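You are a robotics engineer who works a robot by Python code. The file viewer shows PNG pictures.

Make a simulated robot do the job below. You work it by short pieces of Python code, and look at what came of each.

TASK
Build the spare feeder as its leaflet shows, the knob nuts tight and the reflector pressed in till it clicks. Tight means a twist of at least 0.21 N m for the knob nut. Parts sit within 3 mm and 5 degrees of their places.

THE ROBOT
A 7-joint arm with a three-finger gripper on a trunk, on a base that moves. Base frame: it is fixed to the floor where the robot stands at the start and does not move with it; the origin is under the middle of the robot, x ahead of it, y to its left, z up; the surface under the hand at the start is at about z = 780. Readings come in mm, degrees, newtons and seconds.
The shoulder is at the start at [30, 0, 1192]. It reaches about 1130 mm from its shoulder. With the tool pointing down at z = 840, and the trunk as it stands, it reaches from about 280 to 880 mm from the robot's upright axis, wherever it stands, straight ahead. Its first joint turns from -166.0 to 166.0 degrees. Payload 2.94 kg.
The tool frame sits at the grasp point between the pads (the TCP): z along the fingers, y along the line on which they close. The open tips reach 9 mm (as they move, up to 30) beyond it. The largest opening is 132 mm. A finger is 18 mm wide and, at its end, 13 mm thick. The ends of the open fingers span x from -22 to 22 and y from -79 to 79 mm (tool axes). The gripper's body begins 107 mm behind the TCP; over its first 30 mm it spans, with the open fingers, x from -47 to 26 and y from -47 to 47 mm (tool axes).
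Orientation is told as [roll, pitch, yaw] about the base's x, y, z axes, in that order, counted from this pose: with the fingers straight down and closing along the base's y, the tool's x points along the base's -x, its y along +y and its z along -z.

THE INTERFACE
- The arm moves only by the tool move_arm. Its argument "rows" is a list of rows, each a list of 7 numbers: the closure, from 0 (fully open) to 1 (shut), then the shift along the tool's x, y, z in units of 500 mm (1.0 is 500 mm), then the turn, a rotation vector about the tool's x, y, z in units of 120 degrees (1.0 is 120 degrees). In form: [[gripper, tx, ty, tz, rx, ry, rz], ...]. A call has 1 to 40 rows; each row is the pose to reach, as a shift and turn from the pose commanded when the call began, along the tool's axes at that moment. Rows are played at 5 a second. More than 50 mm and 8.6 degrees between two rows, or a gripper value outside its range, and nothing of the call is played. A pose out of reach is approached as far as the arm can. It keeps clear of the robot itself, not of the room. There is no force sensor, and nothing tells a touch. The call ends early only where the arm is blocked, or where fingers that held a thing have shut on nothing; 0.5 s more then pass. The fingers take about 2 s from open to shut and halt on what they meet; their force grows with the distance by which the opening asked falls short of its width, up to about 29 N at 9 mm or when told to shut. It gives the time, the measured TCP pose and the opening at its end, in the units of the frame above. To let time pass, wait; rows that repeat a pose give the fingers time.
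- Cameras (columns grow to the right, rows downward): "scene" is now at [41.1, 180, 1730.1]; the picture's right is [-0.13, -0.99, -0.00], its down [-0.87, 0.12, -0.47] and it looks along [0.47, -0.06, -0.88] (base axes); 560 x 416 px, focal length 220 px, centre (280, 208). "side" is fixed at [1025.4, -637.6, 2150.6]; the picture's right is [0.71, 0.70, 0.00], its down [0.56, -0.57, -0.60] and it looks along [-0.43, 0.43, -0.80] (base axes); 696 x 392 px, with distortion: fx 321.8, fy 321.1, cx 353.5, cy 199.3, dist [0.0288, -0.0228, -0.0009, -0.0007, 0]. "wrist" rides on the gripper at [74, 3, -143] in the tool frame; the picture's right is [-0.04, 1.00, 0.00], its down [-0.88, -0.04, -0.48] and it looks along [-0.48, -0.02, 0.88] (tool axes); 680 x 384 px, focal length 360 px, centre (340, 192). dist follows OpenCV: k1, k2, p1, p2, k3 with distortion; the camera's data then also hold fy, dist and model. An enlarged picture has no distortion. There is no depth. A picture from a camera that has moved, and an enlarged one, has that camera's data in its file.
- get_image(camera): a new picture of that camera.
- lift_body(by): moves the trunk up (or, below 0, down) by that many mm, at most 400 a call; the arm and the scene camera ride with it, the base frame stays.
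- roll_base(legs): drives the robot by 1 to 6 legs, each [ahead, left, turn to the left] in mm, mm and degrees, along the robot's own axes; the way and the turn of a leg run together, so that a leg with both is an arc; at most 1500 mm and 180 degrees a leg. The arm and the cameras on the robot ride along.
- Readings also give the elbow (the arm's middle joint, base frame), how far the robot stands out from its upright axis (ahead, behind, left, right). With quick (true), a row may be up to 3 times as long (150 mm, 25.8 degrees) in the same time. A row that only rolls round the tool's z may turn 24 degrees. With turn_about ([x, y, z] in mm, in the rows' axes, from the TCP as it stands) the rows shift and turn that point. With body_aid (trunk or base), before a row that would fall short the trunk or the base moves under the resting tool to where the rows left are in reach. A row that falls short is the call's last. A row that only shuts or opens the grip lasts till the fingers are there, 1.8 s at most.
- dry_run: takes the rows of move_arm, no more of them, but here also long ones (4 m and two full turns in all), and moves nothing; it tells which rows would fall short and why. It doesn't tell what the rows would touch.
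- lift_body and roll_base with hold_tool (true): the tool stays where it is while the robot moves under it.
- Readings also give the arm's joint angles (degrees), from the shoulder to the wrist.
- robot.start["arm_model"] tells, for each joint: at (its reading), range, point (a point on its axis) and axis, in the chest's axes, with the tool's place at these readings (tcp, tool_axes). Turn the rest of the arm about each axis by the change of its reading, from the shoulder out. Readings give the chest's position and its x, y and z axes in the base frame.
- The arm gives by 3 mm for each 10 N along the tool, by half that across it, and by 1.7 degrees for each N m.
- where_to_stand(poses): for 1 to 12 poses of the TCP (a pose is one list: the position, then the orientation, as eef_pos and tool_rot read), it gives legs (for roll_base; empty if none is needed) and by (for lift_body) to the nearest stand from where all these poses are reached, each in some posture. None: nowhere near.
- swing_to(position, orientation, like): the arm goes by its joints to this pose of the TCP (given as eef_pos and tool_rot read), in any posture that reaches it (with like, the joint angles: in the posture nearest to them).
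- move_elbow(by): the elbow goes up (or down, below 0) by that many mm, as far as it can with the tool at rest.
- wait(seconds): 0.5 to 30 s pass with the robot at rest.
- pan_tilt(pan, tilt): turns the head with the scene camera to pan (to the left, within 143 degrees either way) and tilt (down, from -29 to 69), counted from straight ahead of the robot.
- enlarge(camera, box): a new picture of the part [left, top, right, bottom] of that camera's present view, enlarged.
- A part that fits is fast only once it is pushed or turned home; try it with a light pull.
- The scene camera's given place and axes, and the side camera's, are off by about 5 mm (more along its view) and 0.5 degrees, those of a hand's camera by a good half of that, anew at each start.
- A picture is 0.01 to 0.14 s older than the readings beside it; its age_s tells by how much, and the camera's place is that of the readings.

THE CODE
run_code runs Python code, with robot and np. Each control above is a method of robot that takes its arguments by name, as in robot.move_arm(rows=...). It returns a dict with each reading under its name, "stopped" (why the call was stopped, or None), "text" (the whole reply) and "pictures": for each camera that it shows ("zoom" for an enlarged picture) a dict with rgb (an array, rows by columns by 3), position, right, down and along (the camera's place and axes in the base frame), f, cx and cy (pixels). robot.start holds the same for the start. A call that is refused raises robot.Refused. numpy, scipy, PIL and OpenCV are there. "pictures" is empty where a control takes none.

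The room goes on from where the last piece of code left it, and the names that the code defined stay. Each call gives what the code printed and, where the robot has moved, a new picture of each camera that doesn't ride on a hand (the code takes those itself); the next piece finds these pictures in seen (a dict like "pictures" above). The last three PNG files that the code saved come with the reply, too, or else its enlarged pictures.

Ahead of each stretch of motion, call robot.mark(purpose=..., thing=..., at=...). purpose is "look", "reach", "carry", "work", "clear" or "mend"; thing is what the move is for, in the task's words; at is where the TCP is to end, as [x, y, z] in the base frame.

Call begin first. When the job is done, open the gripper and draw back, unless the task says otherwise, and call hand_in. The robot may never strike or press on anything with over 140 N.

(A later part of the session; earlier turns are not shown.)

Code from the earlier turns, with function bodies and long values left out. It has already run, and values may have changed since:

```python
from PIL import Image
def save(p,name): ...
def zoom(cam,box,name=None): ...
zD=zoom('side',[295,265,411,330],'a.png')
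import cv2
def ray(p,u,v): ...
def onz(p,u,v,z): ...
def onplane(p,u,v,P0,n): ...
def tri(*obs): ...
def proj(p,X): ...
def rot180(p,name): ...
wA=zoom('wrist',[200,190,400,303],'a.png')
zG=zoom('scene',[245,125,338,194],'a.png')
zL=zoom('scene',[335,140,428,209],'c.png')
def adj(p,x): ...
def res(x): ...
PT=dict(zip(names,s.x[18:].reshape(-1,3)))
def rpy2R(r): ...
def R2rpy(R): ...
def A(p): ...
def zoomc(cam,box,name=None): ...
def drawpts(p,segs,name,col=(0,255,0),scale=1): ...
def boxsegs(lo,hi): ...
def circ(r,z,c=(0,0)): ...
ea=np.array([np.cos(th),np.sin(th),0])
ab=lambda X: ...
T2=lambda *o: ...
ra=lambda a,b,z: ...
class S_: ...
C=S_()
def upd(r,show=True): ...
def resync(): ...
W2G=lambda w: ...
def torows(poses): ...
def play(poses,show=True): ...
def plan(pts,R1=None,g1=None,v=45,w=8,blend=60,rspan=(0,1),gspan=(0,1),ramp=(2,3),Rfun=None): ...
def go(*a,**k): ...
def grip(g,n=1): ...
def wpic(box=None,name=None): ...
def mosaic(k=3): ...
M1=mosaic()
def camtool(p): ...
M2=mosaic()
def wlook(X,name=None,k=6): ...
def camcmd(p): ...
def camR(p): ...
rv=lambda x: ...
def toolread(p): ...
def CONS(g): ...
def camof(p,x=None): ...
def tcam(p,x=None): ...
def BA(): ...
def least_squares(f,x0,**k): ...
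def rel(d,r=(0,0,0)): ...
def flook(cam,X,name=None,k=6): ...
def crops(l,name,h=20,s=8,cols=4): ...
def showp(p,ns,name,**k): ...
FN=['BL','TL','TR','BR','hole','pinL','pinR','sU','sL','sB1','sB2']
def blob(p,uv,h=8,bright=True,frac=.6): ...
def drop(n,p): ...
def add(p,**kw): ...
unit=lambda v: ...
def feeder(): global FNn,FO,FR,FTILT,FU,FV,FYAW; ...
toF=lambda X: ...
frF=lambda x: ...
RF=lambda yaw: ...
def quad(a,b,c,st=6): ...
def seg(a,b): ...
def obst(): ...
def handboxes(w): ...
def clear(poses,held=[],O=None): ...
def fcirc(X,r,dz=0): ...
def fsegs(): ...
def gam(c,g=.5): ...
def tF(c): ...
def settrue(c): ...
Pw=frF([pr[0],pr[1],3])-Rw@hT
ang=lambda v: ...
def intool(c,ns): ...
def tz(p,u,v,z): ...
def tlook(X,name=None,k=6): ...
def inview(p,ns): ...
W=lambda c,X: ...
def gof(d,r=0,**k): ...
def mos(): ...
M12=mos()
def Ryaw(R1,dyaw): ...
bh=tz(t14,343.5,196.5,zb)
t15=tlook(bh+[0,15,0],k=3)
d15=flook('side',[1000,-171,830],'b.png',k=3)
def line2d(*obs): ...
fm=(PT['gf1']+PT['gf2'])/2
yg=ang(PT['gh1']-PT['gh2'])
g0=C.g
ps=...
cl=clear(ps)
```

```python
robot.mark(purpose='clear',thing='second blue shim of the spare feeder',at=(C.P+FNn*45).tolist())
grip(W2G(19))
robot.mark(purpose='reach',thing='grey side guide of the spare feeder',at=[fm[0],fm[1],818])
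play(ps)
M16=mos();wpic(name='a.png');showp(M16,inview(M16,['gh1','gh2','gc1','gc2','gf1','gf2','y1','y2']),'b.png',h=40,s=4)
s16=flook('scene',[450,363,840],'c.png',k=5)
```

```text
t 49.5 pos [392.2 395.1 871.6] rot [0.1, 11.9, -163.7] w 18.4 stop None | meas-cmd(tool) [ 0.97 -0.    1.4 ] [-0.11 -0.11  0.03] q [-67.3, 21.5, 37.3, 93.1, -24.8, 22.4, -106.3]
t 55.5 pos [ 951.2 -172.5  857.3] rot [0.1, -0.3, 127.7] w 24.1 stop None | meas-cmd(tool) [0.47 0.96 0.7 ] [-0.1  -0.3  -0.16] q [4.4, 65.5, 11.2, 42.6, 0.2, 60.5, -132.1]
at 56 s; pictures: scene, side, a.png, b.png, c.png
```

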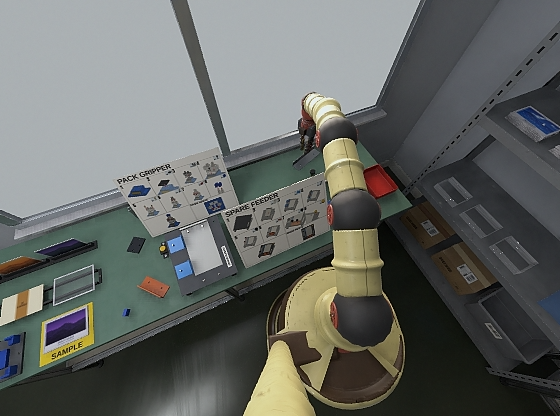

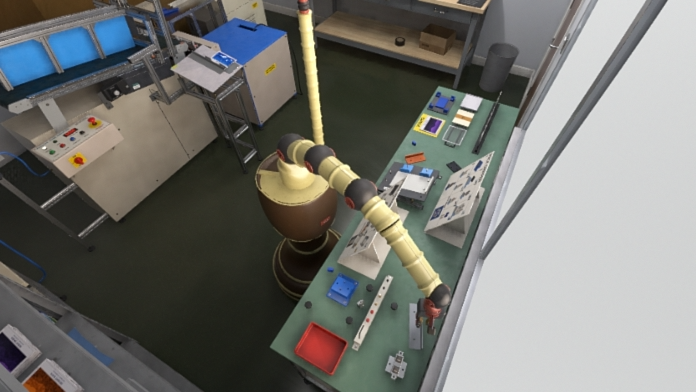

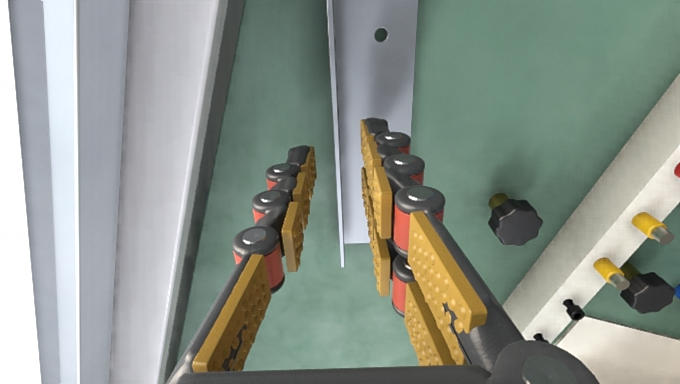

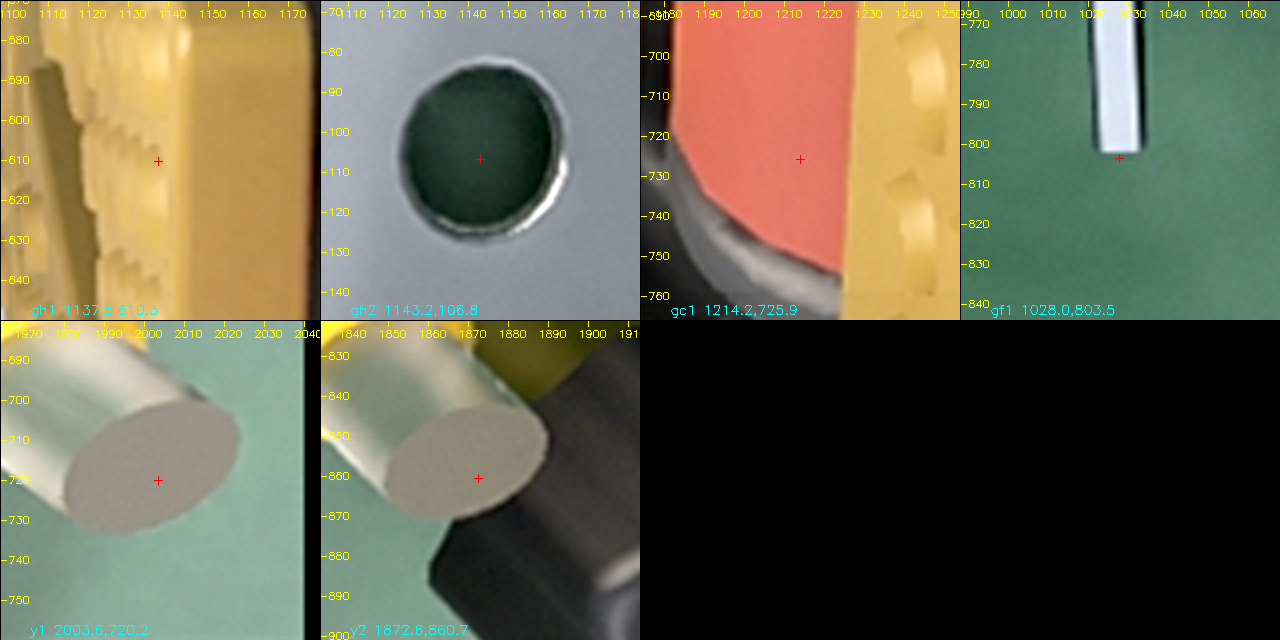

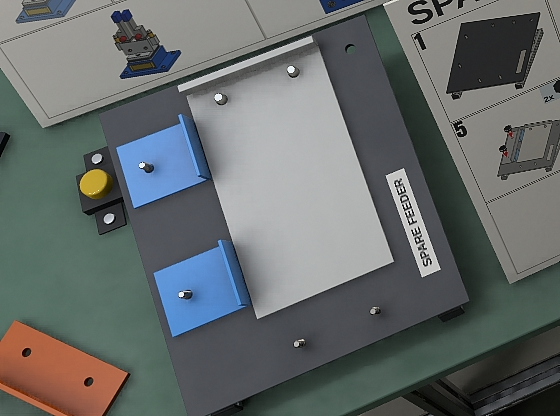

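```python
add(M16,gh2=(1143.8,104.7),gf1=(1028,802),y1=(2002.3,717),y2=(1869.7,856.7))
BA();c=camof(M16)
GT=intool(c,['gh1','gh2','gf1','gf2']);print(GT,c['tP']-C.P,R2rpy(c['tR']))
m=(GT['gf1']+GT['gf2'])/2;da=ang(GT['gf2']-GT['gf1']);print(m,da)
P1,R1=rel([m[0],m[1],GT['gh2'][2]-36.5],[0,0,da])
ps=plan([P1],R1,v=30);play(ps+[(P1,R1,1.0)])
M17=mos();wpic(name='a.png');showp(M17,inview(M17,['gh1','gh2','gf1','y2']),'b.png',h=40,s=4);tk3=wlook(PT['k3']-[0,0,8],'c.png',k=4)
```

```text
rms 0.38 max 2.4 he [ 1.92  0.73 -1.64  0.   -0.07  0.04] +- [0.38 0.36 0.73 0.06 0.08 0.06]
{'gh1': array([-53.75,  26.2 ,  76.74]), 'gh2': array([56.12, 26.46, 76.09]), 'gf1': array([-88.52,  -1.37,  49.91]), 'gf2': array([90.66, -0.97, 48.95])} [-1.28 -0.12 -0.14] [  0.07  -0.32 127.66]
[ 1.07 -1.17 49.43] 0.1288081329430549
t 57.8 pos [ 952.3 -171.5  817.9] rot [0.2, -0.3, 127.2] w 2.5 stop None | meas-cmd(tool) [-0.72  0.65  0.51] [-0.2  -0.3   0.21] q [4.4, 69.9, 10.8, 39.8, 0.2, 59.5, -131.6]
at 58 s; pictures: scene, side, a.png, b.png, c.png
```

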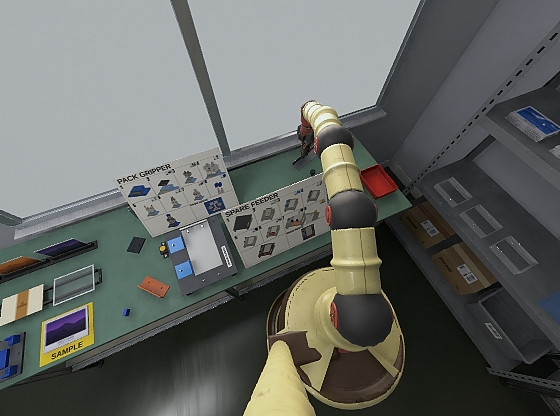

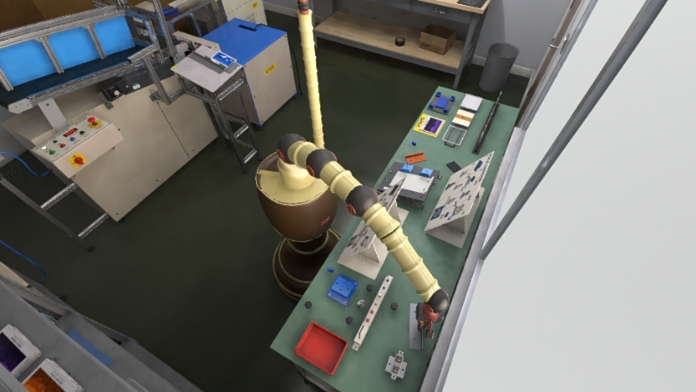

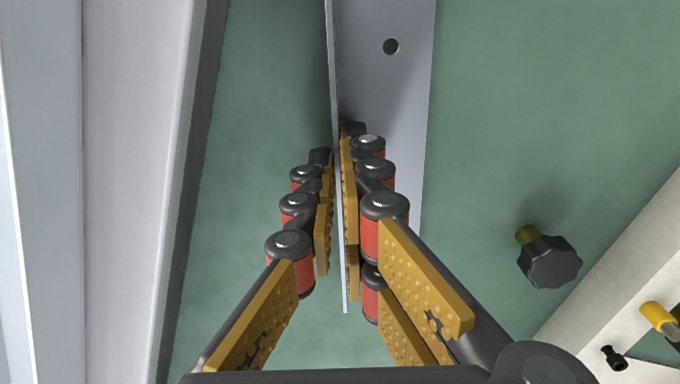

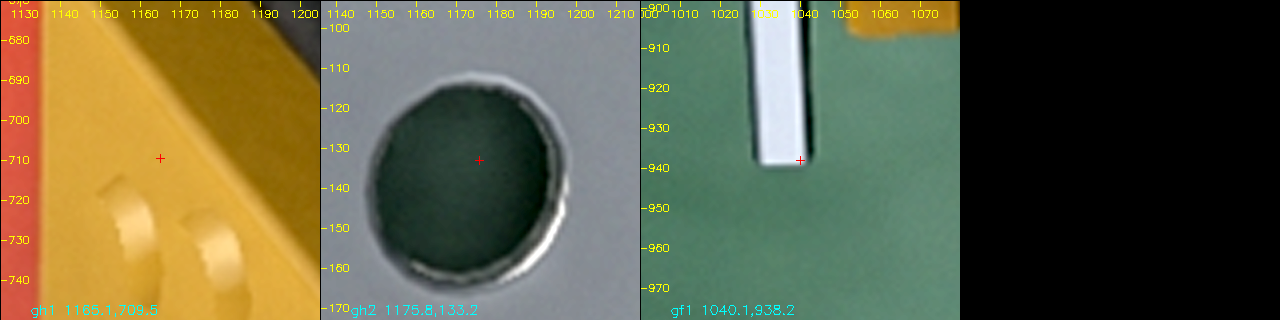

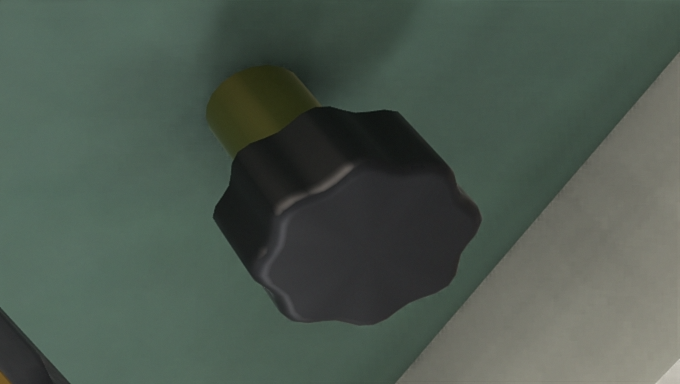

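```python
add(M17,gh2=(1173,138.3),gf1=(1035.8,939.5));BA();feeder();c=camof(M17);GT=intool(c,['gh1','gh2','gf1','gf2']);print(GT)
Rg=RF(0)@rv([0,-.25,0]);sm=(toF(PT['sL'])+toF(PT['sU']))/2;Pg=frF([sm[0],sm[1],5.5])-Rg@(GT['gh1']+GT['gh2'])/2
robot.mark(purpose='carry',thing='grey side guide of the spare feeder',at=Pg.tolist())
ps=plan([C.P+[0,0,75],ra(715,-250,975),ra(700,140,985),Pg+FNn*75,Pg+FNn*20],Rg,blend=[35,110,90,28],rspan=(.4,.95),w=8.2,v=42);cl=clear(ps,[([-90,-2,9],[90,48,40])]);print(len(ps),cl)
assert cl['L1'][0]>28 and cl['L2'][0]>28
play(ps)
M18=mos();wpic(name='a.png');t18=tlook(GT['gh2']);drawpts(gam(camof(t18),.7),fsegs(),'b.png')
crops([(M18,proj(camof(M18),PT[n]),n) for n in inview(M18,FN)]+[(M18,proj(tcam(M18),GT[n]),n) for n in('gh2','gf1')],'c.png',h=40,s=4);print(tF(camof(M18)),toF(C.P))
```

```text
rms 0.38 max 2.4 he [ 1.9   0.79 -1.6   0.   -0.07  0.02] +- [0.37 0.36 0.72 0.06 0.07 0.05]
yaw 16.339527449874108 tilt 11.979145190312723 [447.47 362.48 843.6 ]
BL [291.79 436.66 816.34] [-131.38  114.98    0.01]
TL [538.4  508.83 870.86] [131.29 114.86   0.02]
TR [603.15 288.33 870.85] [ 131.39 -114.96   -0.02]
BR [356.53 216.11 816.33] [-131.3  -114.87   -0.01]
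hole [573.72 301.57 865.65] [106.33 -93.97  -0.02]
pinL [538.07 407.94 877.03] [104.5   18.13  12.  ]
pinR [555.7  348.45 877.03] [104.68 -43.91  11.96]
sU [486.09 465.79 876.75] [71.57 88.27 18.71]
sL [382.62 435.44 854.3 ] [-38.58  88.25  19.12]
sB1 [335.61 348.79 839.43] [-109.64   18.33   19.  ]
sB2 [353.   289.25 839.43] [-109.7   -43.7    19.01]
{'gh1': array([-55.1 ,  27.46,  36.74]), 'gh2': array([54.71, 27.02, 36.08]), 'gf1': array([-89.97,   0.1 ,   9.99]), 'gf2': array([89.14, -0.68,  9.02])}
27 {'L1': (54, 18.5, 2), 'L2': (55, 17, 9), 'feeder': (22, 26, 9), 'studs': (3, 26, 9)}
t 64.3 pos [433.5 420.9 906.7] rot [0.0, -12.1, 16.4] w 2.5 stop None | meas-cmd(tool) [ 0.09 -1.03  0.81] [-0.01  0.13 -0.06] q [-64.5, 21.4, 36.3, 87.0, -19.3, 28.2, 64.7]
(array([16.38, 60.44, 61.39]), array([ 0.03, -0.14,  0.1 ])) [16.15 61.02 61.91]
at 64 s; pictures: scene, side, a.png, b.png, c.png
```

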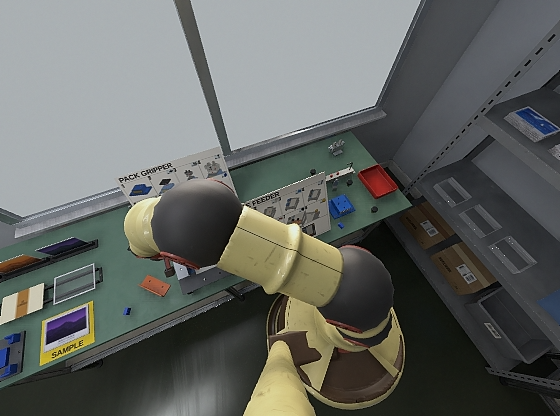

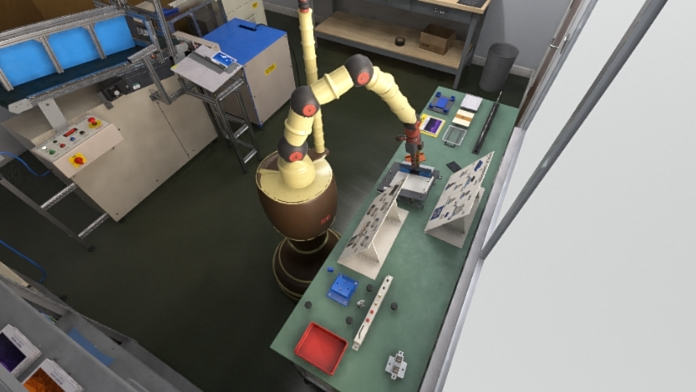

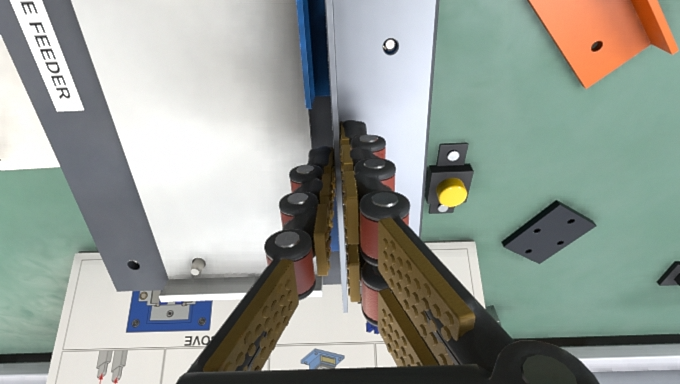

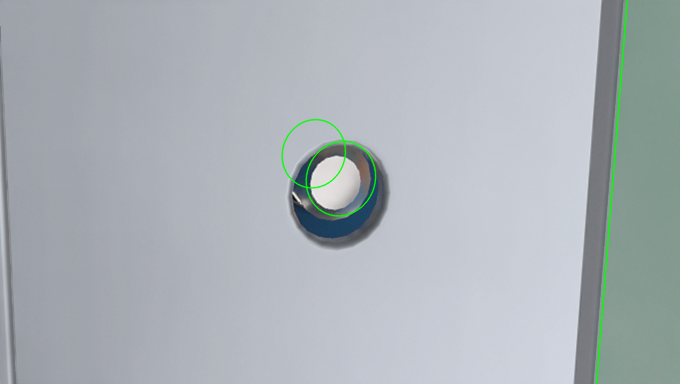

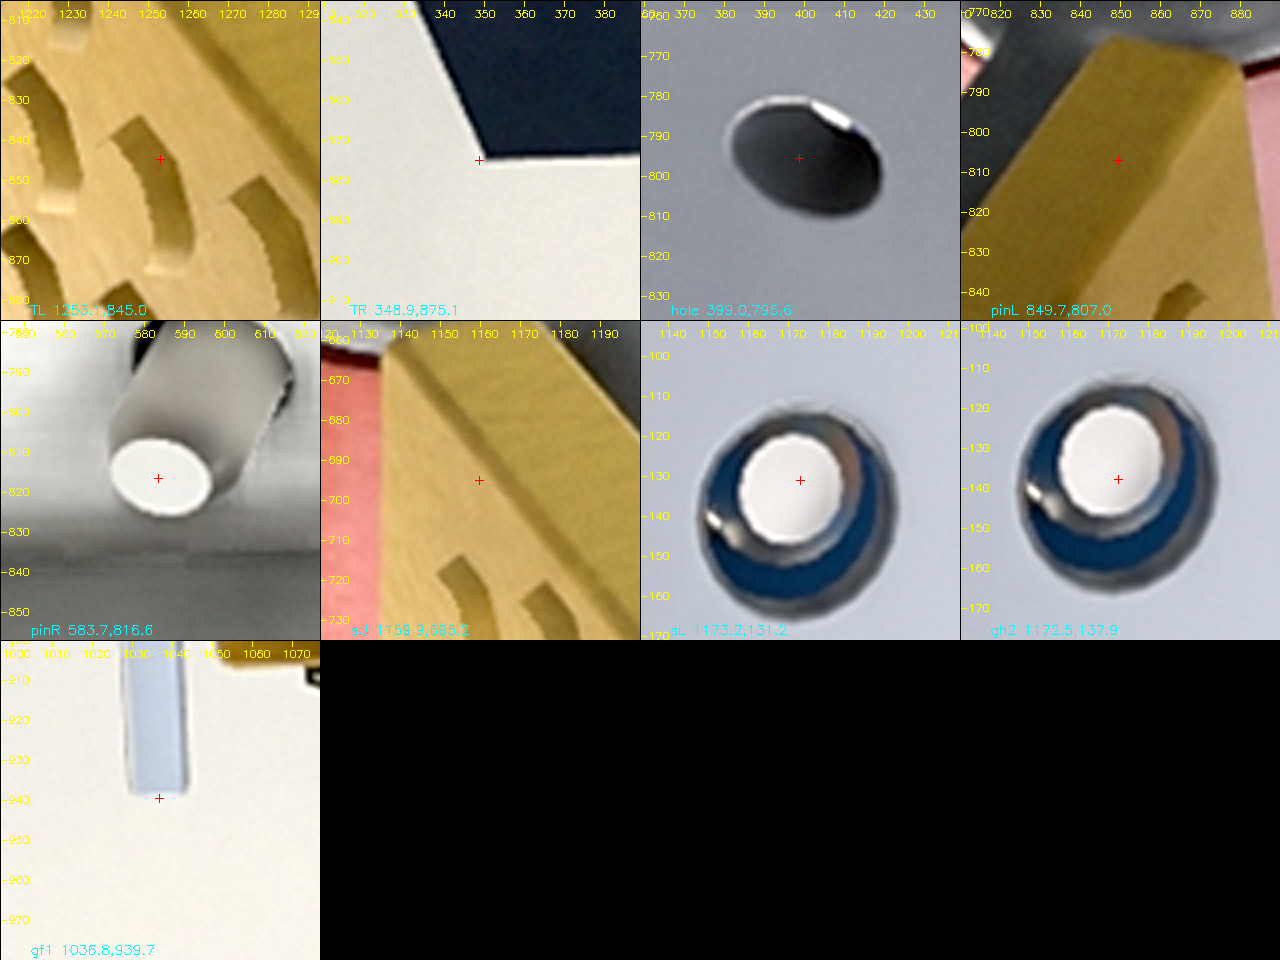

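```python
add(M18,TR=(350.5,875.2),hole=(400,795.2),pinR=(584.2,816.3));add(t18,sL=(335.5,182.5))
BA();feeder();c=camof(M18);print(tF(c),toF(C.P))
h2=tz(t18,339.5,194.5,GT['gh2'][2]);f1=tz(M18,1036.8,939,GT['gf1'][2]);print(h2,f1)
h1=GT['gh1']+(h2-GT['gh2'])*[1,.25,0]+(f1-GT['gf1'])*[0,.75,0]
for h,n in((h2,'sL'),(h1,'sU')): print(n,W(c,h)-toF(PT[n]),'cmd',toF(C.P+C.R@h)-toF(PT[n]))
g=M18['rgb'].mean(2)
for v in(10,150,300,450,600,680):
    u0=int(proj(tcam(M18),tz(M18,1290,v,36.3)*[1,0,1]+[0,46.5,0])[0]);row=g[v,u0-12:u0+12];u=u0-12+np.argmin(np.diff(row))+1;X=tz(M18,u,v,36.3);print(X,W(c,X))
```

```text
rms 0.38 max 2.4 he [ 1.93  0.87 -1.65  0.01 -0.07  0.03] +- [0.35 0.33 0.71 0.06 0.07 0.05]
yaw 16.34913754359112 tilt 11.961717775118352 [447.51 362.5  843.57]
BL [291.85 436.62 816.36] [-131.36  114.94    0.01]
TL [538.43 508.86 870.8 ] [131.3  114.85   0.02]
TR [603.18 288.4  870.79] [ 131.37 -114.92   -0.02]
BR [356.58 216.11 816.35] [-131.31 -114.87   -0.01]
hole [573.72 301.6  865.58] [106.26 -93.97  -0.02]
pinL [538.11 407.94 876.95] [104.49  18.11  11.98]
pinR [555.71 348.45 876.95] [104.62 -43.94  11.95]
sU [486.12 465.82 876.68] [71.56 88.28 18.68]
sL [382.72 435.31 854.42] [-38.52  88.11  19.25]
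sB1 [335.65 348.77 839.47] [-109.63   18.32   19.03]
sB2 [353.06 289.23 839.47] [-109.69  -43.72   19.04]
(array([16.14, 60.56, 61.71]), array([ 0.03, -0.16,  0.07])) [16.1  61.01 61.94]
[54.55 27.12 36.08] [-89.78   0.14   9.99]
sL [ 0.17 -0.48  6.25] cmd [0.23 0.03 6.36]
sU [-0.1  -0.11  6.45] cmd [-0.03  0.24  6.78]
[71.56 46.64 36.3 ] [-55.38 107.13  25.23]
[52.07 46.66 36.3 ] [-35.89 107.17  25.29]
[28.54 46.63 36.3 ] [-12.36 107.17  25.35]
[ 1.68 46.6  36.3 ] [ 14.5  107.18  25.43]
[-29.25  46.57  36.3 ] [ 45.43 107.19  25.51]
[-47.76  46.72  36.3 ] [ 63.94 107.36  25.56]
at 64 s; pictures: none, as the robot has not moved
```

```python
gof([-.1,.05,-20.3],v=9)
t19=tlook(h2+[-10,-5,0],k=3);drawpts(gam(camof(t19),.7),fsegs(),'b.png');print(tF(camof(t19)),toF(C.P));flook('side',Pw+[-60,20,-30],'c.png')
```

```text
t 65.5 pos [437.1 422.3 888.3] rot [0.1, -12.4, 16.4] w 2.5 stop None | meas-cmd(tool) [ 0.03 -0.75 -0.69] [-0.11 -0.17 -0.06] q [-64.3, 23.2, 37.1, 85.8, -20.4, 26.7, 65.7]
(array([16.3 , 60.42, 42.8 ]), array([ 0.07, -0.35,  0.11])) [16.   61.06 41.64]
at 66 s; pictures: scene, side, b.png, c.png
```

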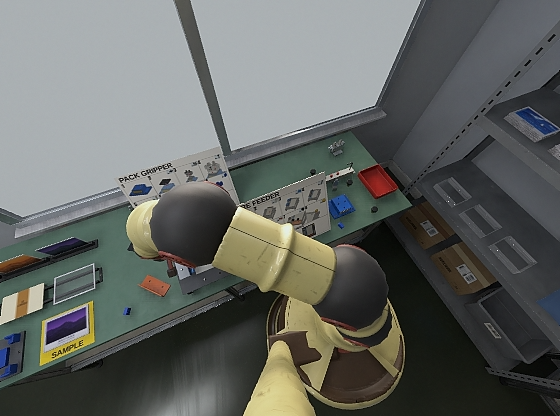

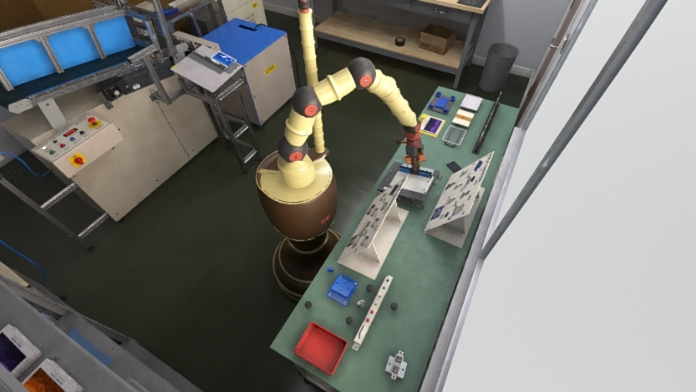

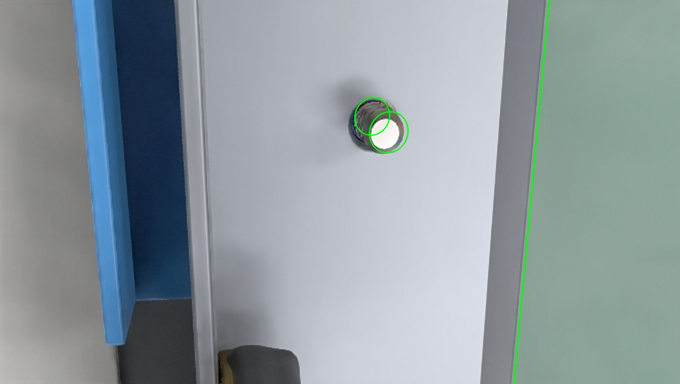

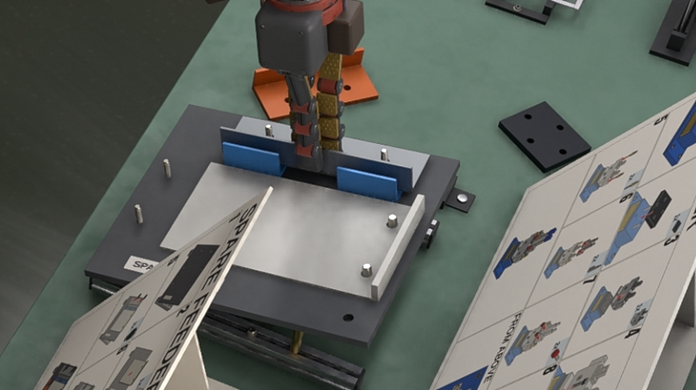

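```python
def knobsegs(c0,ph,H=30,hh=12,R=16,rh=6,Rm=np.eye(3),d=1.6):
    t=np.linspace(0,2*np.pi,161);r=R-d*np.abs(np.sin(4*(t-np.radians(ph))))
    S=[np.c_[r*np.cos(t),r*np.sin(t),z+0*t] for z in(H,H-hh)]+[circ(rh,0)]
    return [s@Rm.T+c0 for s in S]
ck=camof(tk3);c12=camof(M12)
L3=[(481,219),(447,285),(368,324),(292,321),(255,277),(276,209),(358,163),(446,170)]
for z in(806,808,810,812):
    Q=np.array([onz(ck,u,v,z) for u,v in L3]);m=Q.mean(0);print(z,m,np.linalg.norm(Q-m,axis=1),[round(ang(q-m)%45,1) for q in Q])
Q=np.array([onz(ck,u,v,778.7) for u,v in[(207,117),(212,95),(230,75),(258,65),(283,68)]])
def fitc(Q): s=np.linalg.lstsq(np.c_[2*Q[:,:2],np.ones(len(Q))],(Q[:,:2]**2).sum(1),rcond=None)[0];return s[:2],np.sqrt(s[2]+s[:2]@s[:2])
print(fitc(Q),PT['k3'])
def ov(p,S,X,h=110,s=3):
    c=camof(p);u,v=np.round(proj(c,X)).astype(int);q=dict(c);q['rgb']=cv2.warpAffine(np.asarray(c['rgb']).astype(np.uint8),np.array([[1.,0,h-u],[0,1,h-v]]),(2*h,2*h));q['cx']-=u-h;q['cy']-=v-h
    drawpts(gam(q,.65),S,'/tmp/o.png',scale=s);return np.array(Image.open('/tmp/o.png').resize((600,600)))
k0=np.r_[fitc(Q)[0],778.7];S=knobsegs(k0,np.mean([ang(onz(ck,u,v,809)-k0)%45 for u,v in L3]))
Image.fromarray(np.vstack([np.hstack([ov(tk3,S,k0+[0,0,18],170,2),ov(M16,S,k0+[0,0,18])]),np.hstack([ov(M1,S,k0+[0,0,18],50,6),ov(M2,S,k0+[0,0,18],150,2)])])).save('a.png')
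```

```text
806 [ 818.66 -192.58  806.  ] [15.56 15.42 15.09 15.28 15.1  15.87 15.71 15.39] [np.float64(8.8), np.float64(7.9), np.float64(7.4), np.float64(8.9), np.float64(10.6), np.float64(8.8), np.float64(8.9), np.float64(7.0)]
808 [ 820.93 -193.13  808.  ] [15.36 15.22 14.9  15.08 14.91 15.67 15.51 15.19] [np.float64(8.8), np.float64(7.9), np.float64(7.4), np.float64(8.9), np.float64(10.6), np.float64(8.8), np.float64(8.9), np.float64(7.0)]
810 [ 823.19 -193.67  810.  ] [15.16 15.02 14.7  14.89 14.71 15.47 15.31 14.99] [np.float64(8.8), np.float64(7.9), np.float64(7.4), np.float64(8.9), np.float64(10.6), np.float64(8.8), np.float64(8.9), np.float64(7.0)]
812 [ 825.45 -194.22  812.  ] [14.96 14.82 14.51 14.69 14.52 15.26 15.11 14.79] [np.float64(8.8), np.float64(7.9), np.float64(7.4), np.float64(8.9), np.float64(10.6), np.float64(8.8), np.float64(8.9), np.float64(7.0)]
(array([ 825.44, -194.5 ]), np.float64(7.109726823544924)) [ 824.66 -193.5   808.47]
at 66 s; pictures: o.png, a.png
```

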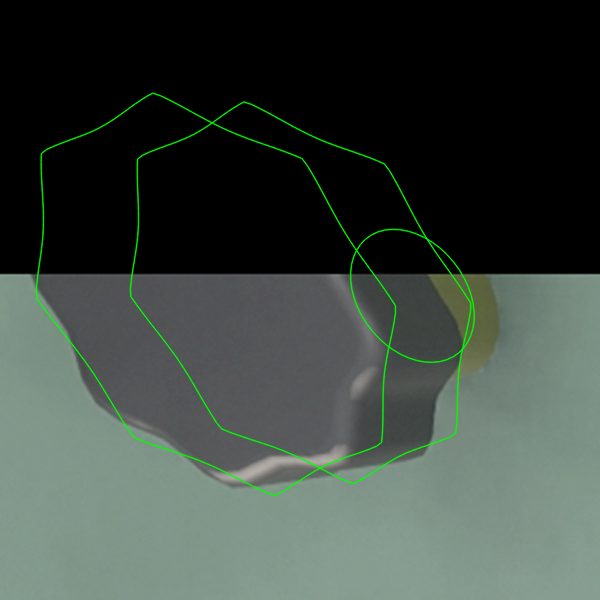

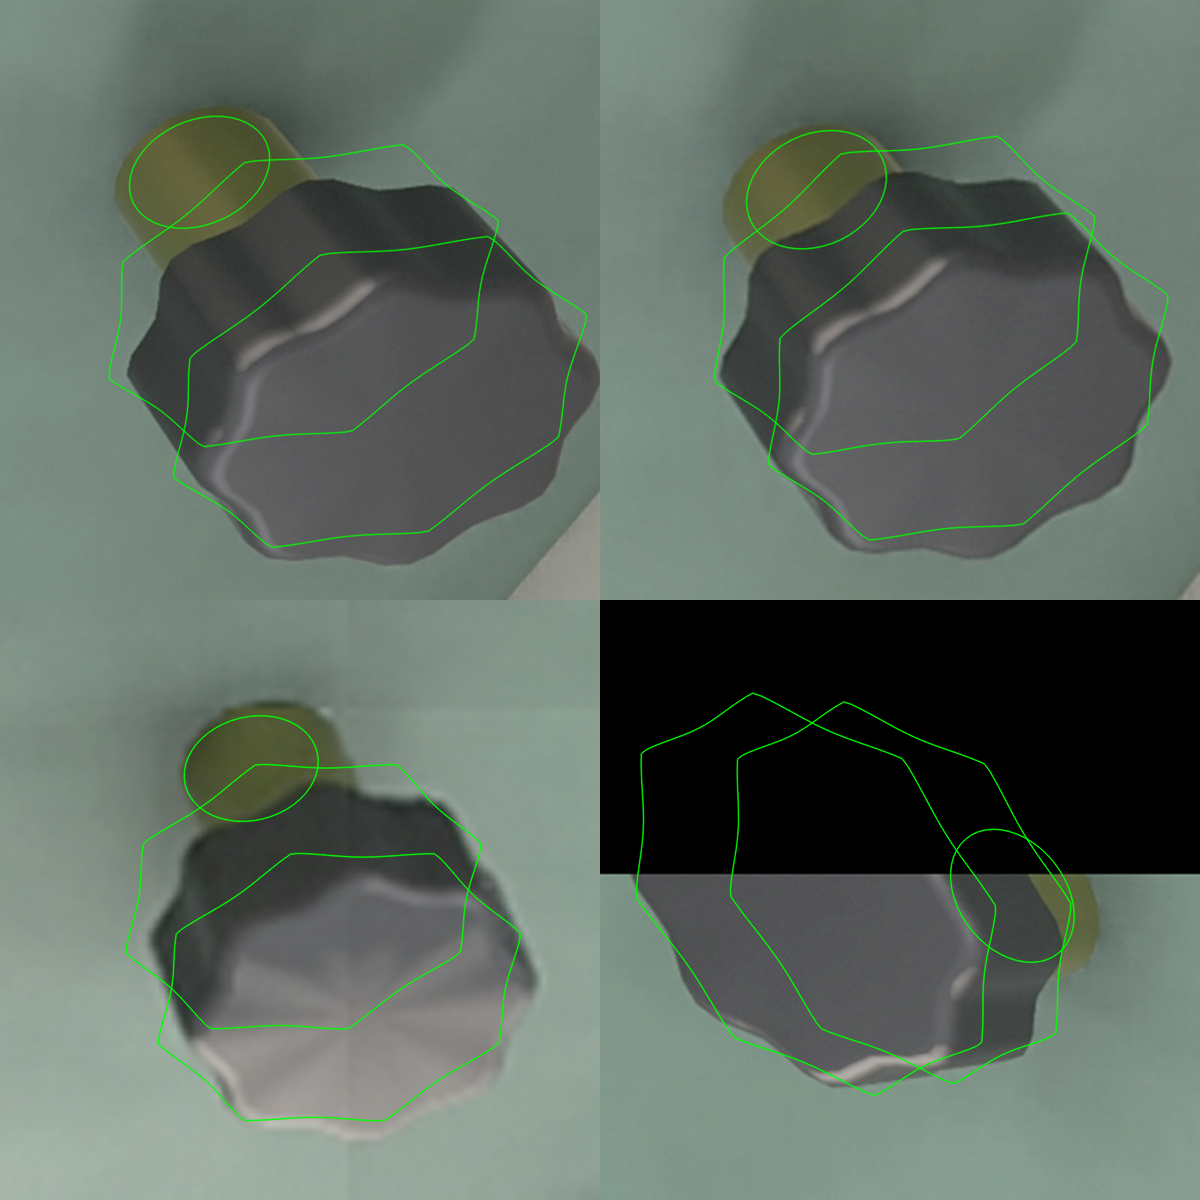

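```python
from scipy.optimize import minimize
def kprof(t,ph,R,d): return R-d*(1-np.cos(8*(t-np.radians(ph))))/2
def ksil(c,c0,ph,H,hh,R,rh,d,Rm,u0,v0,n,sc=1):
    t=np.linspace(0,2*np.pi,64,endpoint=False);r=kprof(t,ph,R,d);ss=3;m=np.zeros((n*ss,n*ss),np.uint8)
    f=lambda r,z:np.round((((proj(c,np.c_[r*np.cos(t),r*np.sin(t),z+0*t]@Rm.T+c0)-[u0,v0])*sc)*ss-.5)*16).astype(np.int32)
    rings=[f(r,H-hh),f(r,H-.8),f(r-.8,H)]
    for a in rings: cv2.fillPoly(m,[a],255,8,4)
    for a,b in zip(rings[:-1],rings[1:]):
        for i in range(64): cv2.fillConvexPoly(m,np.array([a[i-1],a[i],b[i],b[i-1]]),255,8,4)
    cv2.fillConvexPoly(m,cv2.convexHull(np.vstack([f(rh,0),f(rh,H-hh)])),255,8,4)
    return cv2.resize(m,(n,n),interpolation=cv2.INTER_AREA)/255.
def kmask(p,X,rad=30):
    c=camof(p);uv=proj(c,X);h=int(rad*c['f']/((X-c['position'])@c['along']));u0,v0=int(uv[0])-h,int(uv[1])-h
    a=cv2.warpAffine(np.asarray(p['rgb']).astype(np.uint8),np.array([[1.,0,-u0],[0,1,-v0]]),(2*h,2*h),borderMode=cv2.BORDER_REPLICATE);a=cv2.resize(a,(120,120),interpolation=cv2.INTER_AREA if h>60 else cv2.INTER_CUBIC).astype(float)
    G=a[...,1];bg=np.median(np.r_[G[0],G[-1],G[:,0],G[:,-1]])
    m=((a[...,1]-a[...,0])/(G+5)<.13)|(G<.42*bg)
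    return c,u0,v0,60/h,m*1.
TZ=778.7;KN=[33,13,15,7,1.6]
def kfit(ps,xy,free=False):
    D=[kmask(p,np.r_[xy,TZ+18]) for p in ps]
    def cost(x): k=x[3:] if free else KN;return sum((cv2.GaussianBlur(ksil(c,np.r_[x[:2],TZ],x[2],*k,np.eye(3),u0,v0,120,sc)-m,(0,0),.8)**2).sum() for c,u0,v0,sc,m in D)
    best=None
    for ph in(7,22,37):
        x0=np.r_[xy,ph,KN] if free else np.r_[xy,ph];st=np.r_[1.5,1.5,6,1,1,.5,.5,.4][:len(x0)]
        s=minimize(cost,x0,method='Nelder-Mead',options=dict(initial_simplex=np.vstack([x0,x0+np.diag(st)]),xatol=.03,fatol=.05,maxfev=700))
        if best is None or s.fun<best.fun:best=s
    return best.x,round(best.fun,1)
print(kfit([tk3,M16],k0[:2],True));print(kfit([M12],PT['k2'][:2]));print(kfit([M1,zD,zL],PT['k4'][:2]));print(kfit([M1,zD,zL],PT['k1'][:2]));print(kfit([M1,zD,wA],PT['k2'][:2]))
```

```text
(array([ 825.13, -194.04,    8.33,   33.62,   12.58,   14.99,    7.3 ,    1.47]), np.float64(1087.2))
(array([ 698.58, -206.19,   23.06]), np.float64(2605.9))
(array([ 564.81, -440.69,   54.93]), np.float64(234.3))
(array([ 732.38, -365.82,   26.25]), np.float64(1794.4))
(array([ 698.67, -206.83,   23.73]), np.float64(4057.7))
at 66 s; pictures: none, as the robot has not moved
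```

```python
KN=[33.3,12.6,15,7.1,1.5];KP={'k4':[564.8,-440.7,10],'k1':[732,-365.5,26],'k2':[698.4,-206.3,23],'k3':[825.1,-194.1,8.3]}
kx=np.array(KP['k4'][:2]);Rk=rpy2R([0,0,122.5]);g0=C.g;C.g=W2G(19)
ps=plan([C.P+FNn*70,ra(445,110,1005),ra(430,-390,985),np.r_[kx,915],np.r_[kx,856]],Rk,g1=W2G(44),blend=[32,90,100,30],rspan=(.08,.93),gspan=(.5,.85));cl=clear(ps);print(len(ps),cl);C.g=g0
assert cl['L1'][0]>26
robot.mark(purpose='clear',thing='grey side guide of the spare feeder',at=(C.P+FNn*45).tolist())
grip(W2G(19))
robot.mark(purpose='reach',thing='first knob nut',at=[*kx.tolist(),834])
play(ps)
tk=wlook(np.r_[kx,TZ+18],'b.png',k=3);wpic(name='a.png');s20=flook('scene',[450,363,840],'c.png',k=5);print(toolread(tk)[0]-C.P)
```

```text
25 {'L1': (42, 6, 6), 'L2': (178, -0.5, 5), 'feeder': (19, -0.5, 5), 'studs': (33, -0.5, 5)}
t 66.8 pos [438.5 423.  887.2] rot [0.0, -12.2, 16.4] w 18.8 stop None | meas-cmd(tool) [-1.24 -0.47  0.71] [-0.01  0.03 -0.06] q [-64.2, 23.4, 37.0, 85.7, -20.3, 26.7, 65.5]
t 72.8 pos [ 566.  -441.2  854.8] rot [0.1, -0.2, 122.5] w 43.7 stop None | meas-cmd(tool) [ 1.07 -0.74  1.2 ] [-0.1 -0.2 -0. ] q [37.5, 22.5, 39.7, 88.9, 0.0, 28.8, -159.9]
[ 0.66  0.15 -0.77]
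at 73 s; pictures: scene, side, b.png, a.png, c.png
```

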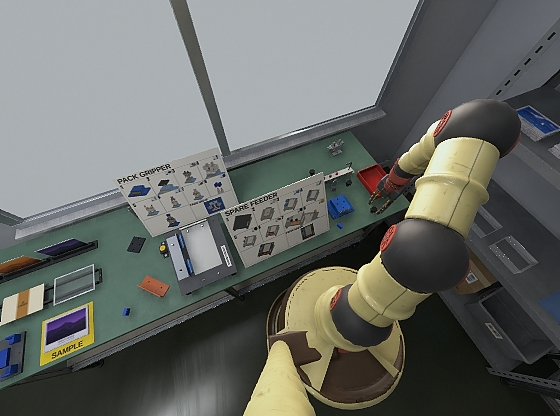

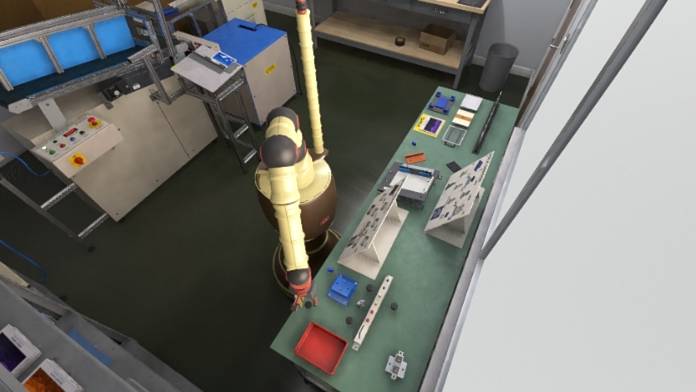

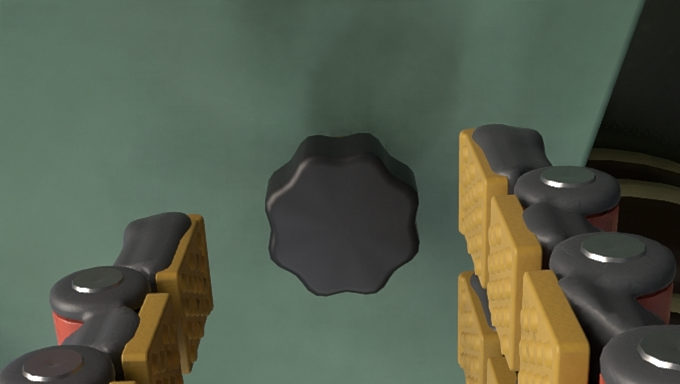

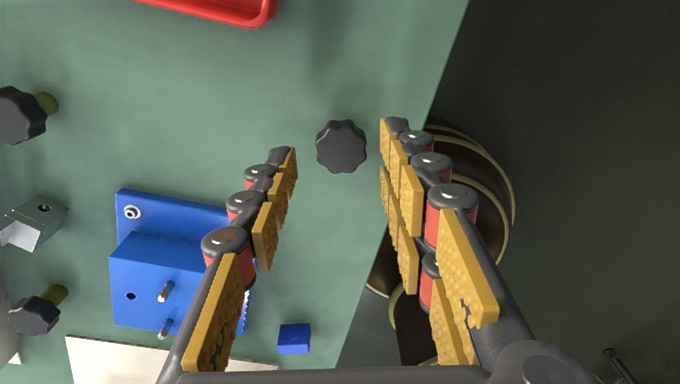

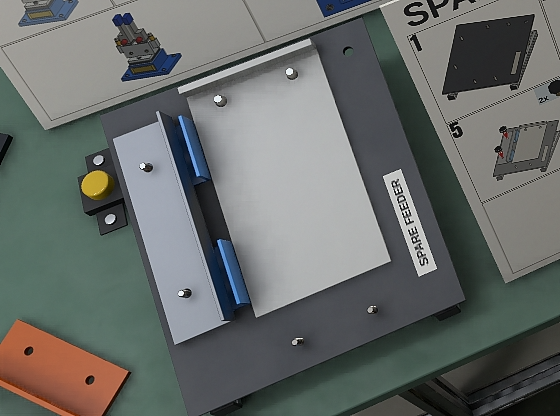

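```python
RK=np.diag([1.,-1,-1])
def ktool(p,ztop,freez=False,name=None,thr=.13):
    c=tcam(p);X=np.array([0,0,ztop+7.]);uv=proj(c,X);h=int(20*c['f']/((X-c['position'])@c['along']));u0,v0=int(uv[0])-h,int(uv[1])-h
    a=cv2.resize(np.asarray(p['rgb']).astype(np.uint8)[v0:v0+2*h,u0:u0+2*h],(120,120),interpolation=cv2.INTER_AREA).astype(float);G=a[...,1];bg=np.median(np.r_[G[0],G[-1]])
    m=(((a[...,1]-a[...,0])/(G+5)<thr)|(G<.55*bg))*1.
    def cost(x): return (cv2.GaussianBlur(ksil(c,np.r_[x[:2],(x[3] if freez else ztop)+KN[0]],x[2],*KN,RK,u0,v0,120,60/h)-m,(0,0),.8)**2).sum()
    x0=np.r_[0,0,22.5,ztop][:3+freez];s=minimize(cost,x0,method='Nelder-Mead',options=dict(initial_simplex=np.vstack([x0,x0+np.diag([1,1,5,2][:len(x0)])]),xatol=.02,fatol=.02))
    if name: drawpts(gam(c,.7),ksegs(np.r_[s.x[:2],(s.x[3] if freez else ztop)+KN[0]],s.x[2],RK),name,scale=2)
    return s.x,round(s.fun,1)
def ksegs(c0,ph,Rm):
    t=np.linspace(0,2*np.pi,129);r=kprof(t,ph,KN[2],KN[4])
    return [s@Rm.T+c0 for s in [np.c_[r*np.cos(t),r*np.sin(t),z+0*t] for z in(KN[0]-.6,KN[0]-KN[1])]+[circ(KN[3],0)]]
zt=(camof(tk)['tP'][2]+C.P[2])/2-TZ-KN[0];print(zt,ktool(tk,zt,name='a.png'),ktool(tk,zt,True))
tc=tcam(tk)
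for u,v,x in[(203,215,9),(214,309,-9),(460,130,22),(458,276,-4)]: print(onplane(tc,u,v,np.array([x,0,0.]),np.array([1.,0,0])))
M20=mos();showp(M20,inview(M20,['bh1','bh2','L1br']),'b.png',h=40,s=4)
```

```text
43.613459659716526 (array([ 0.17,  1.72, 22.88]), np.float64(18.9)) (array([ 0.69,  1.74, 22.9 , 42.28]), np.float64(9.3))
[  9.   -22.19  30.32]
[ -9.   -22.07  30.14]
[22.   22.01 30.5 ]
[-4.   21.76 29.18]
at 73 s; pictures: a.png, b.png
```

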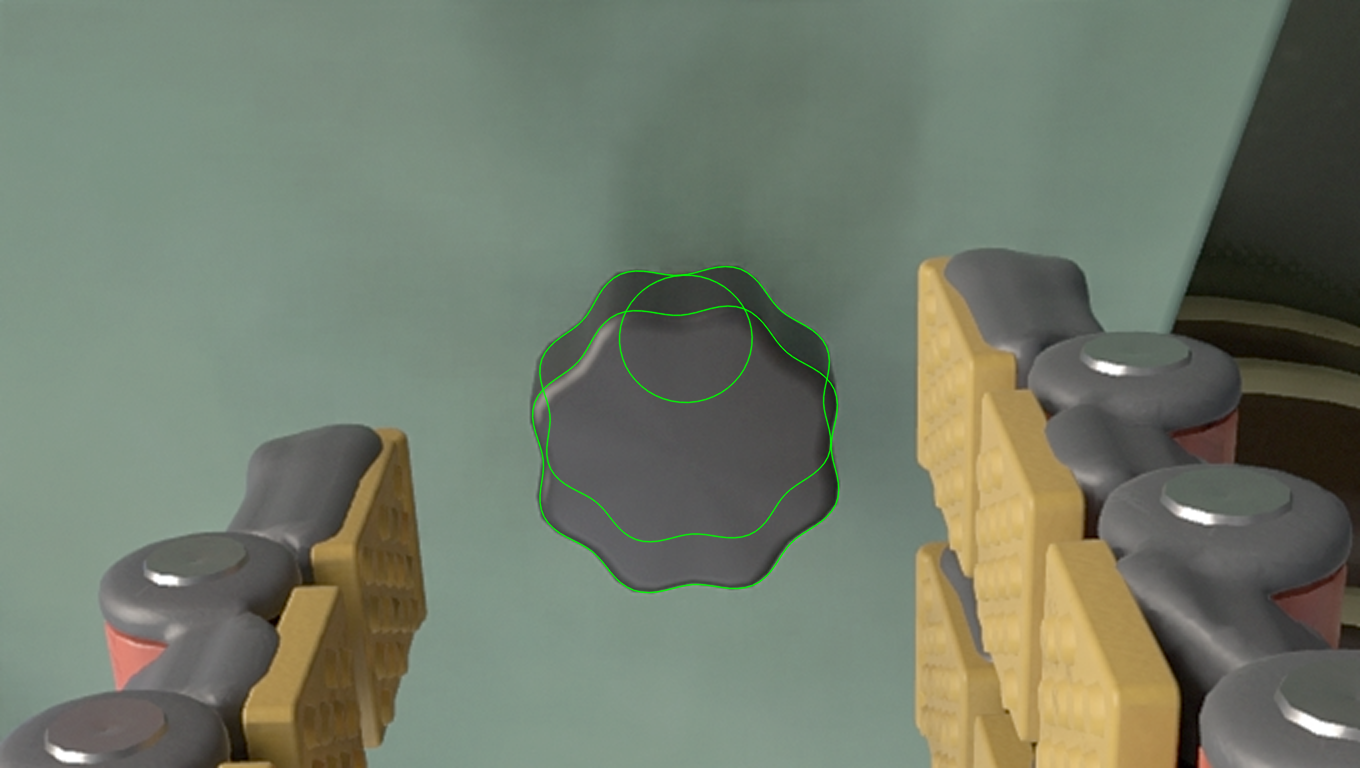

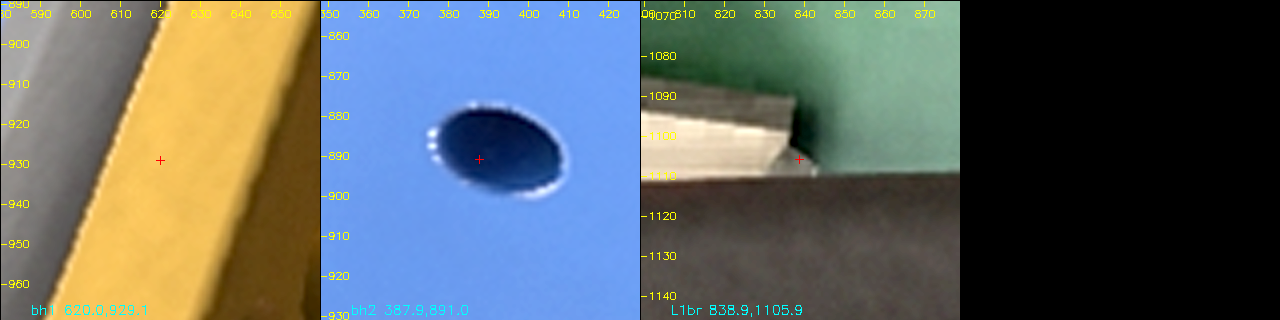

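```python
P1,R1=rel([.45,1.5,20.9],[0,0,-.3]);GK=W2G(17)
ps=plan([P1],R1,v=20);play(ps+[(P1,R1,GK)])
tk2=tlook([0,0,30],'b.png',k=4);print(toolread(tk2)[0]-C.P)
drawpts(gam(tcam(tk2),.7),ksegs(np.r_[0,0,22.1+KN[0]],22.5,RK),'a.png',scale=2)
```

```text
t 74.8 pos [ 563.3 -442.   834.4] rot [0.1, -0.5, 123.0] w 27.4 stop None | meas-cmd(tool) [-0.16  0.46  0.7 ] [-0.1 -0.5 -0.2] q [37.7, 24.7, 40.4, 87.7, 0.1, 27.4, -160.7]
[ 0.13  0.28 -0.06]
at 75 s; pictures: scene, side, b.png, a.png
```

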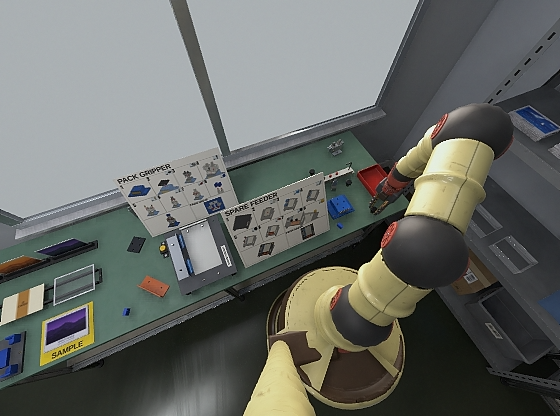

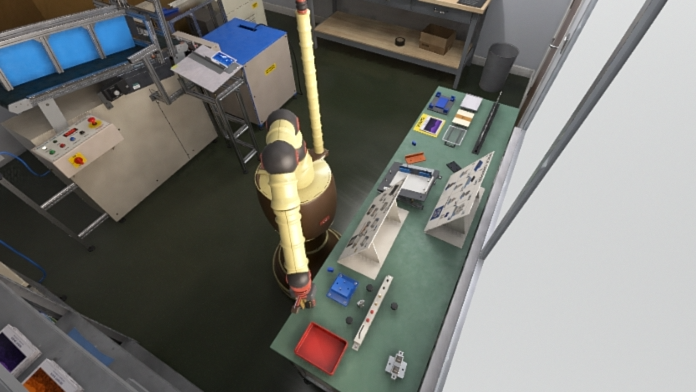

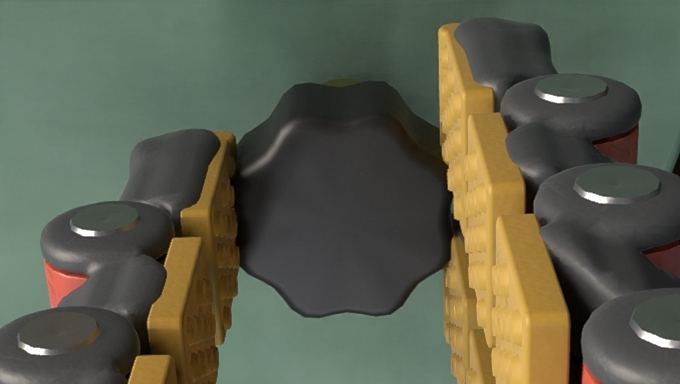

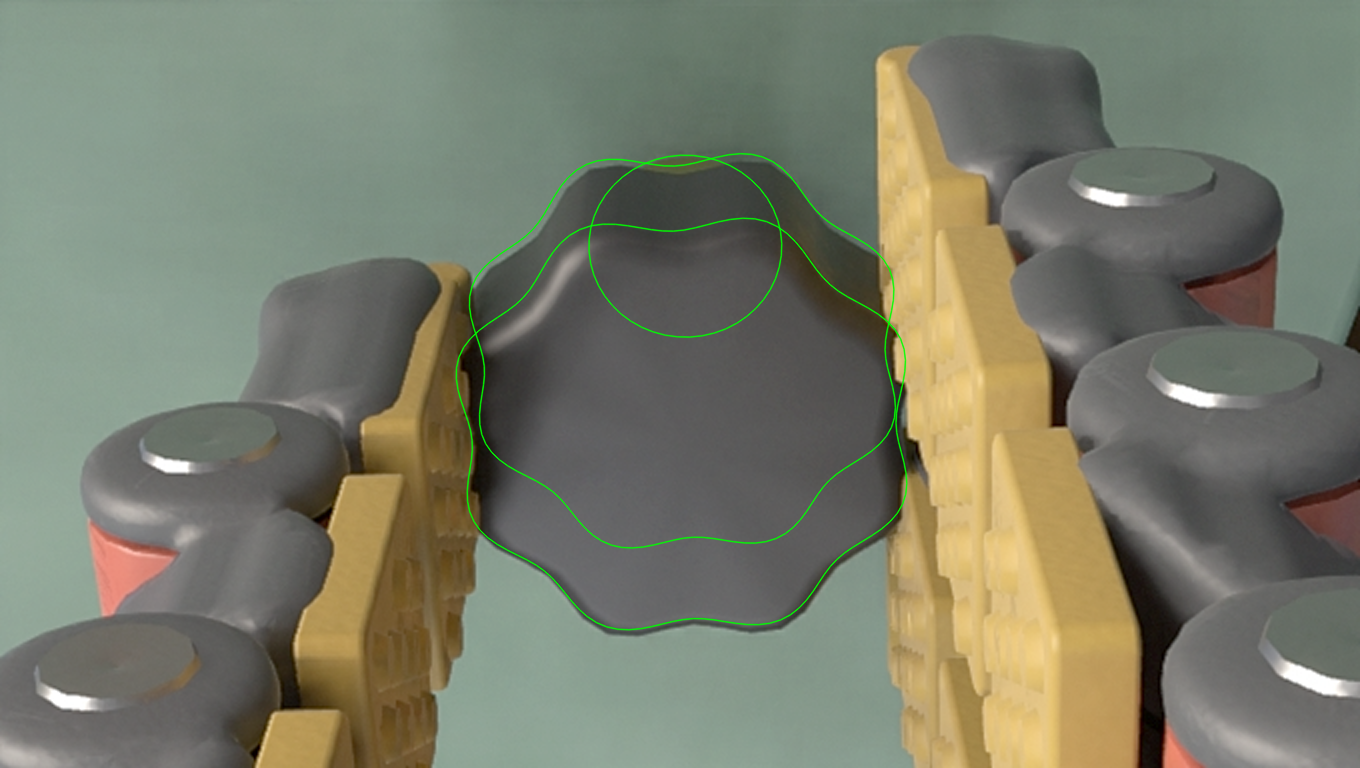

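```python
KB=55.4
def kpose(st,hub): s=toF(PT[st]);return frF([s[0],s[1],hub+KB])
Rk=RF(218);Pk=kpose('sU',26)
ps=plan([C.P+[0,0,80],ra(430,-390,1010),ra(440,110,1025),Pk+FNn*50,Pk],Rk,blend=[35,100,90,24],rspan=(.05,.93));cl=clear(ps,[([-15,-15,22],[15,15,56])]);print(len(ps),cl)
assert cl['L1'][0]>26
robot.mark(purpose='carry',thing='first knob nut',at=kpose('sU',16).tolist())
play(ps)
M21=mos();wpic(name='a.png');t21=tlook([0,0,40],k=4);drawpts(gam(camof(t21),.7),fsegs()+[fcirc(PT['sU'],3.7,-13.5)],'b.png',scale=2);showp(M21,inview(M21,FN+['oh1','oh2']),'c.png',h=40,s=4);print(tF(camof(M21)),toF(C.P))
```

```text
27 {'L1': (40, 18, 9), 'L2': (142, 26, 9), 'feeder': (25, 26, 9), 'studs': (7, 26, 9)}
t 81.3 pos [472.5 461.4 938.4] rot [7.5, 9.4, -125.3] w 27.4 stop None | meas-cmd(tool) [-1.21 -0.42 -0.63] [-0.11 -0.03  0.26] q [-62.8, 26.1, 31.4, 80.0, -15.4, 34.9, -159.2]
(array([70.46, 87.16, 81.08]), array([   0.07,   -0.11, -142.22])) [71.56 88.28 81.4 ]
at 81 s; pictures: scene, side, a.png, b.png, c.png
```

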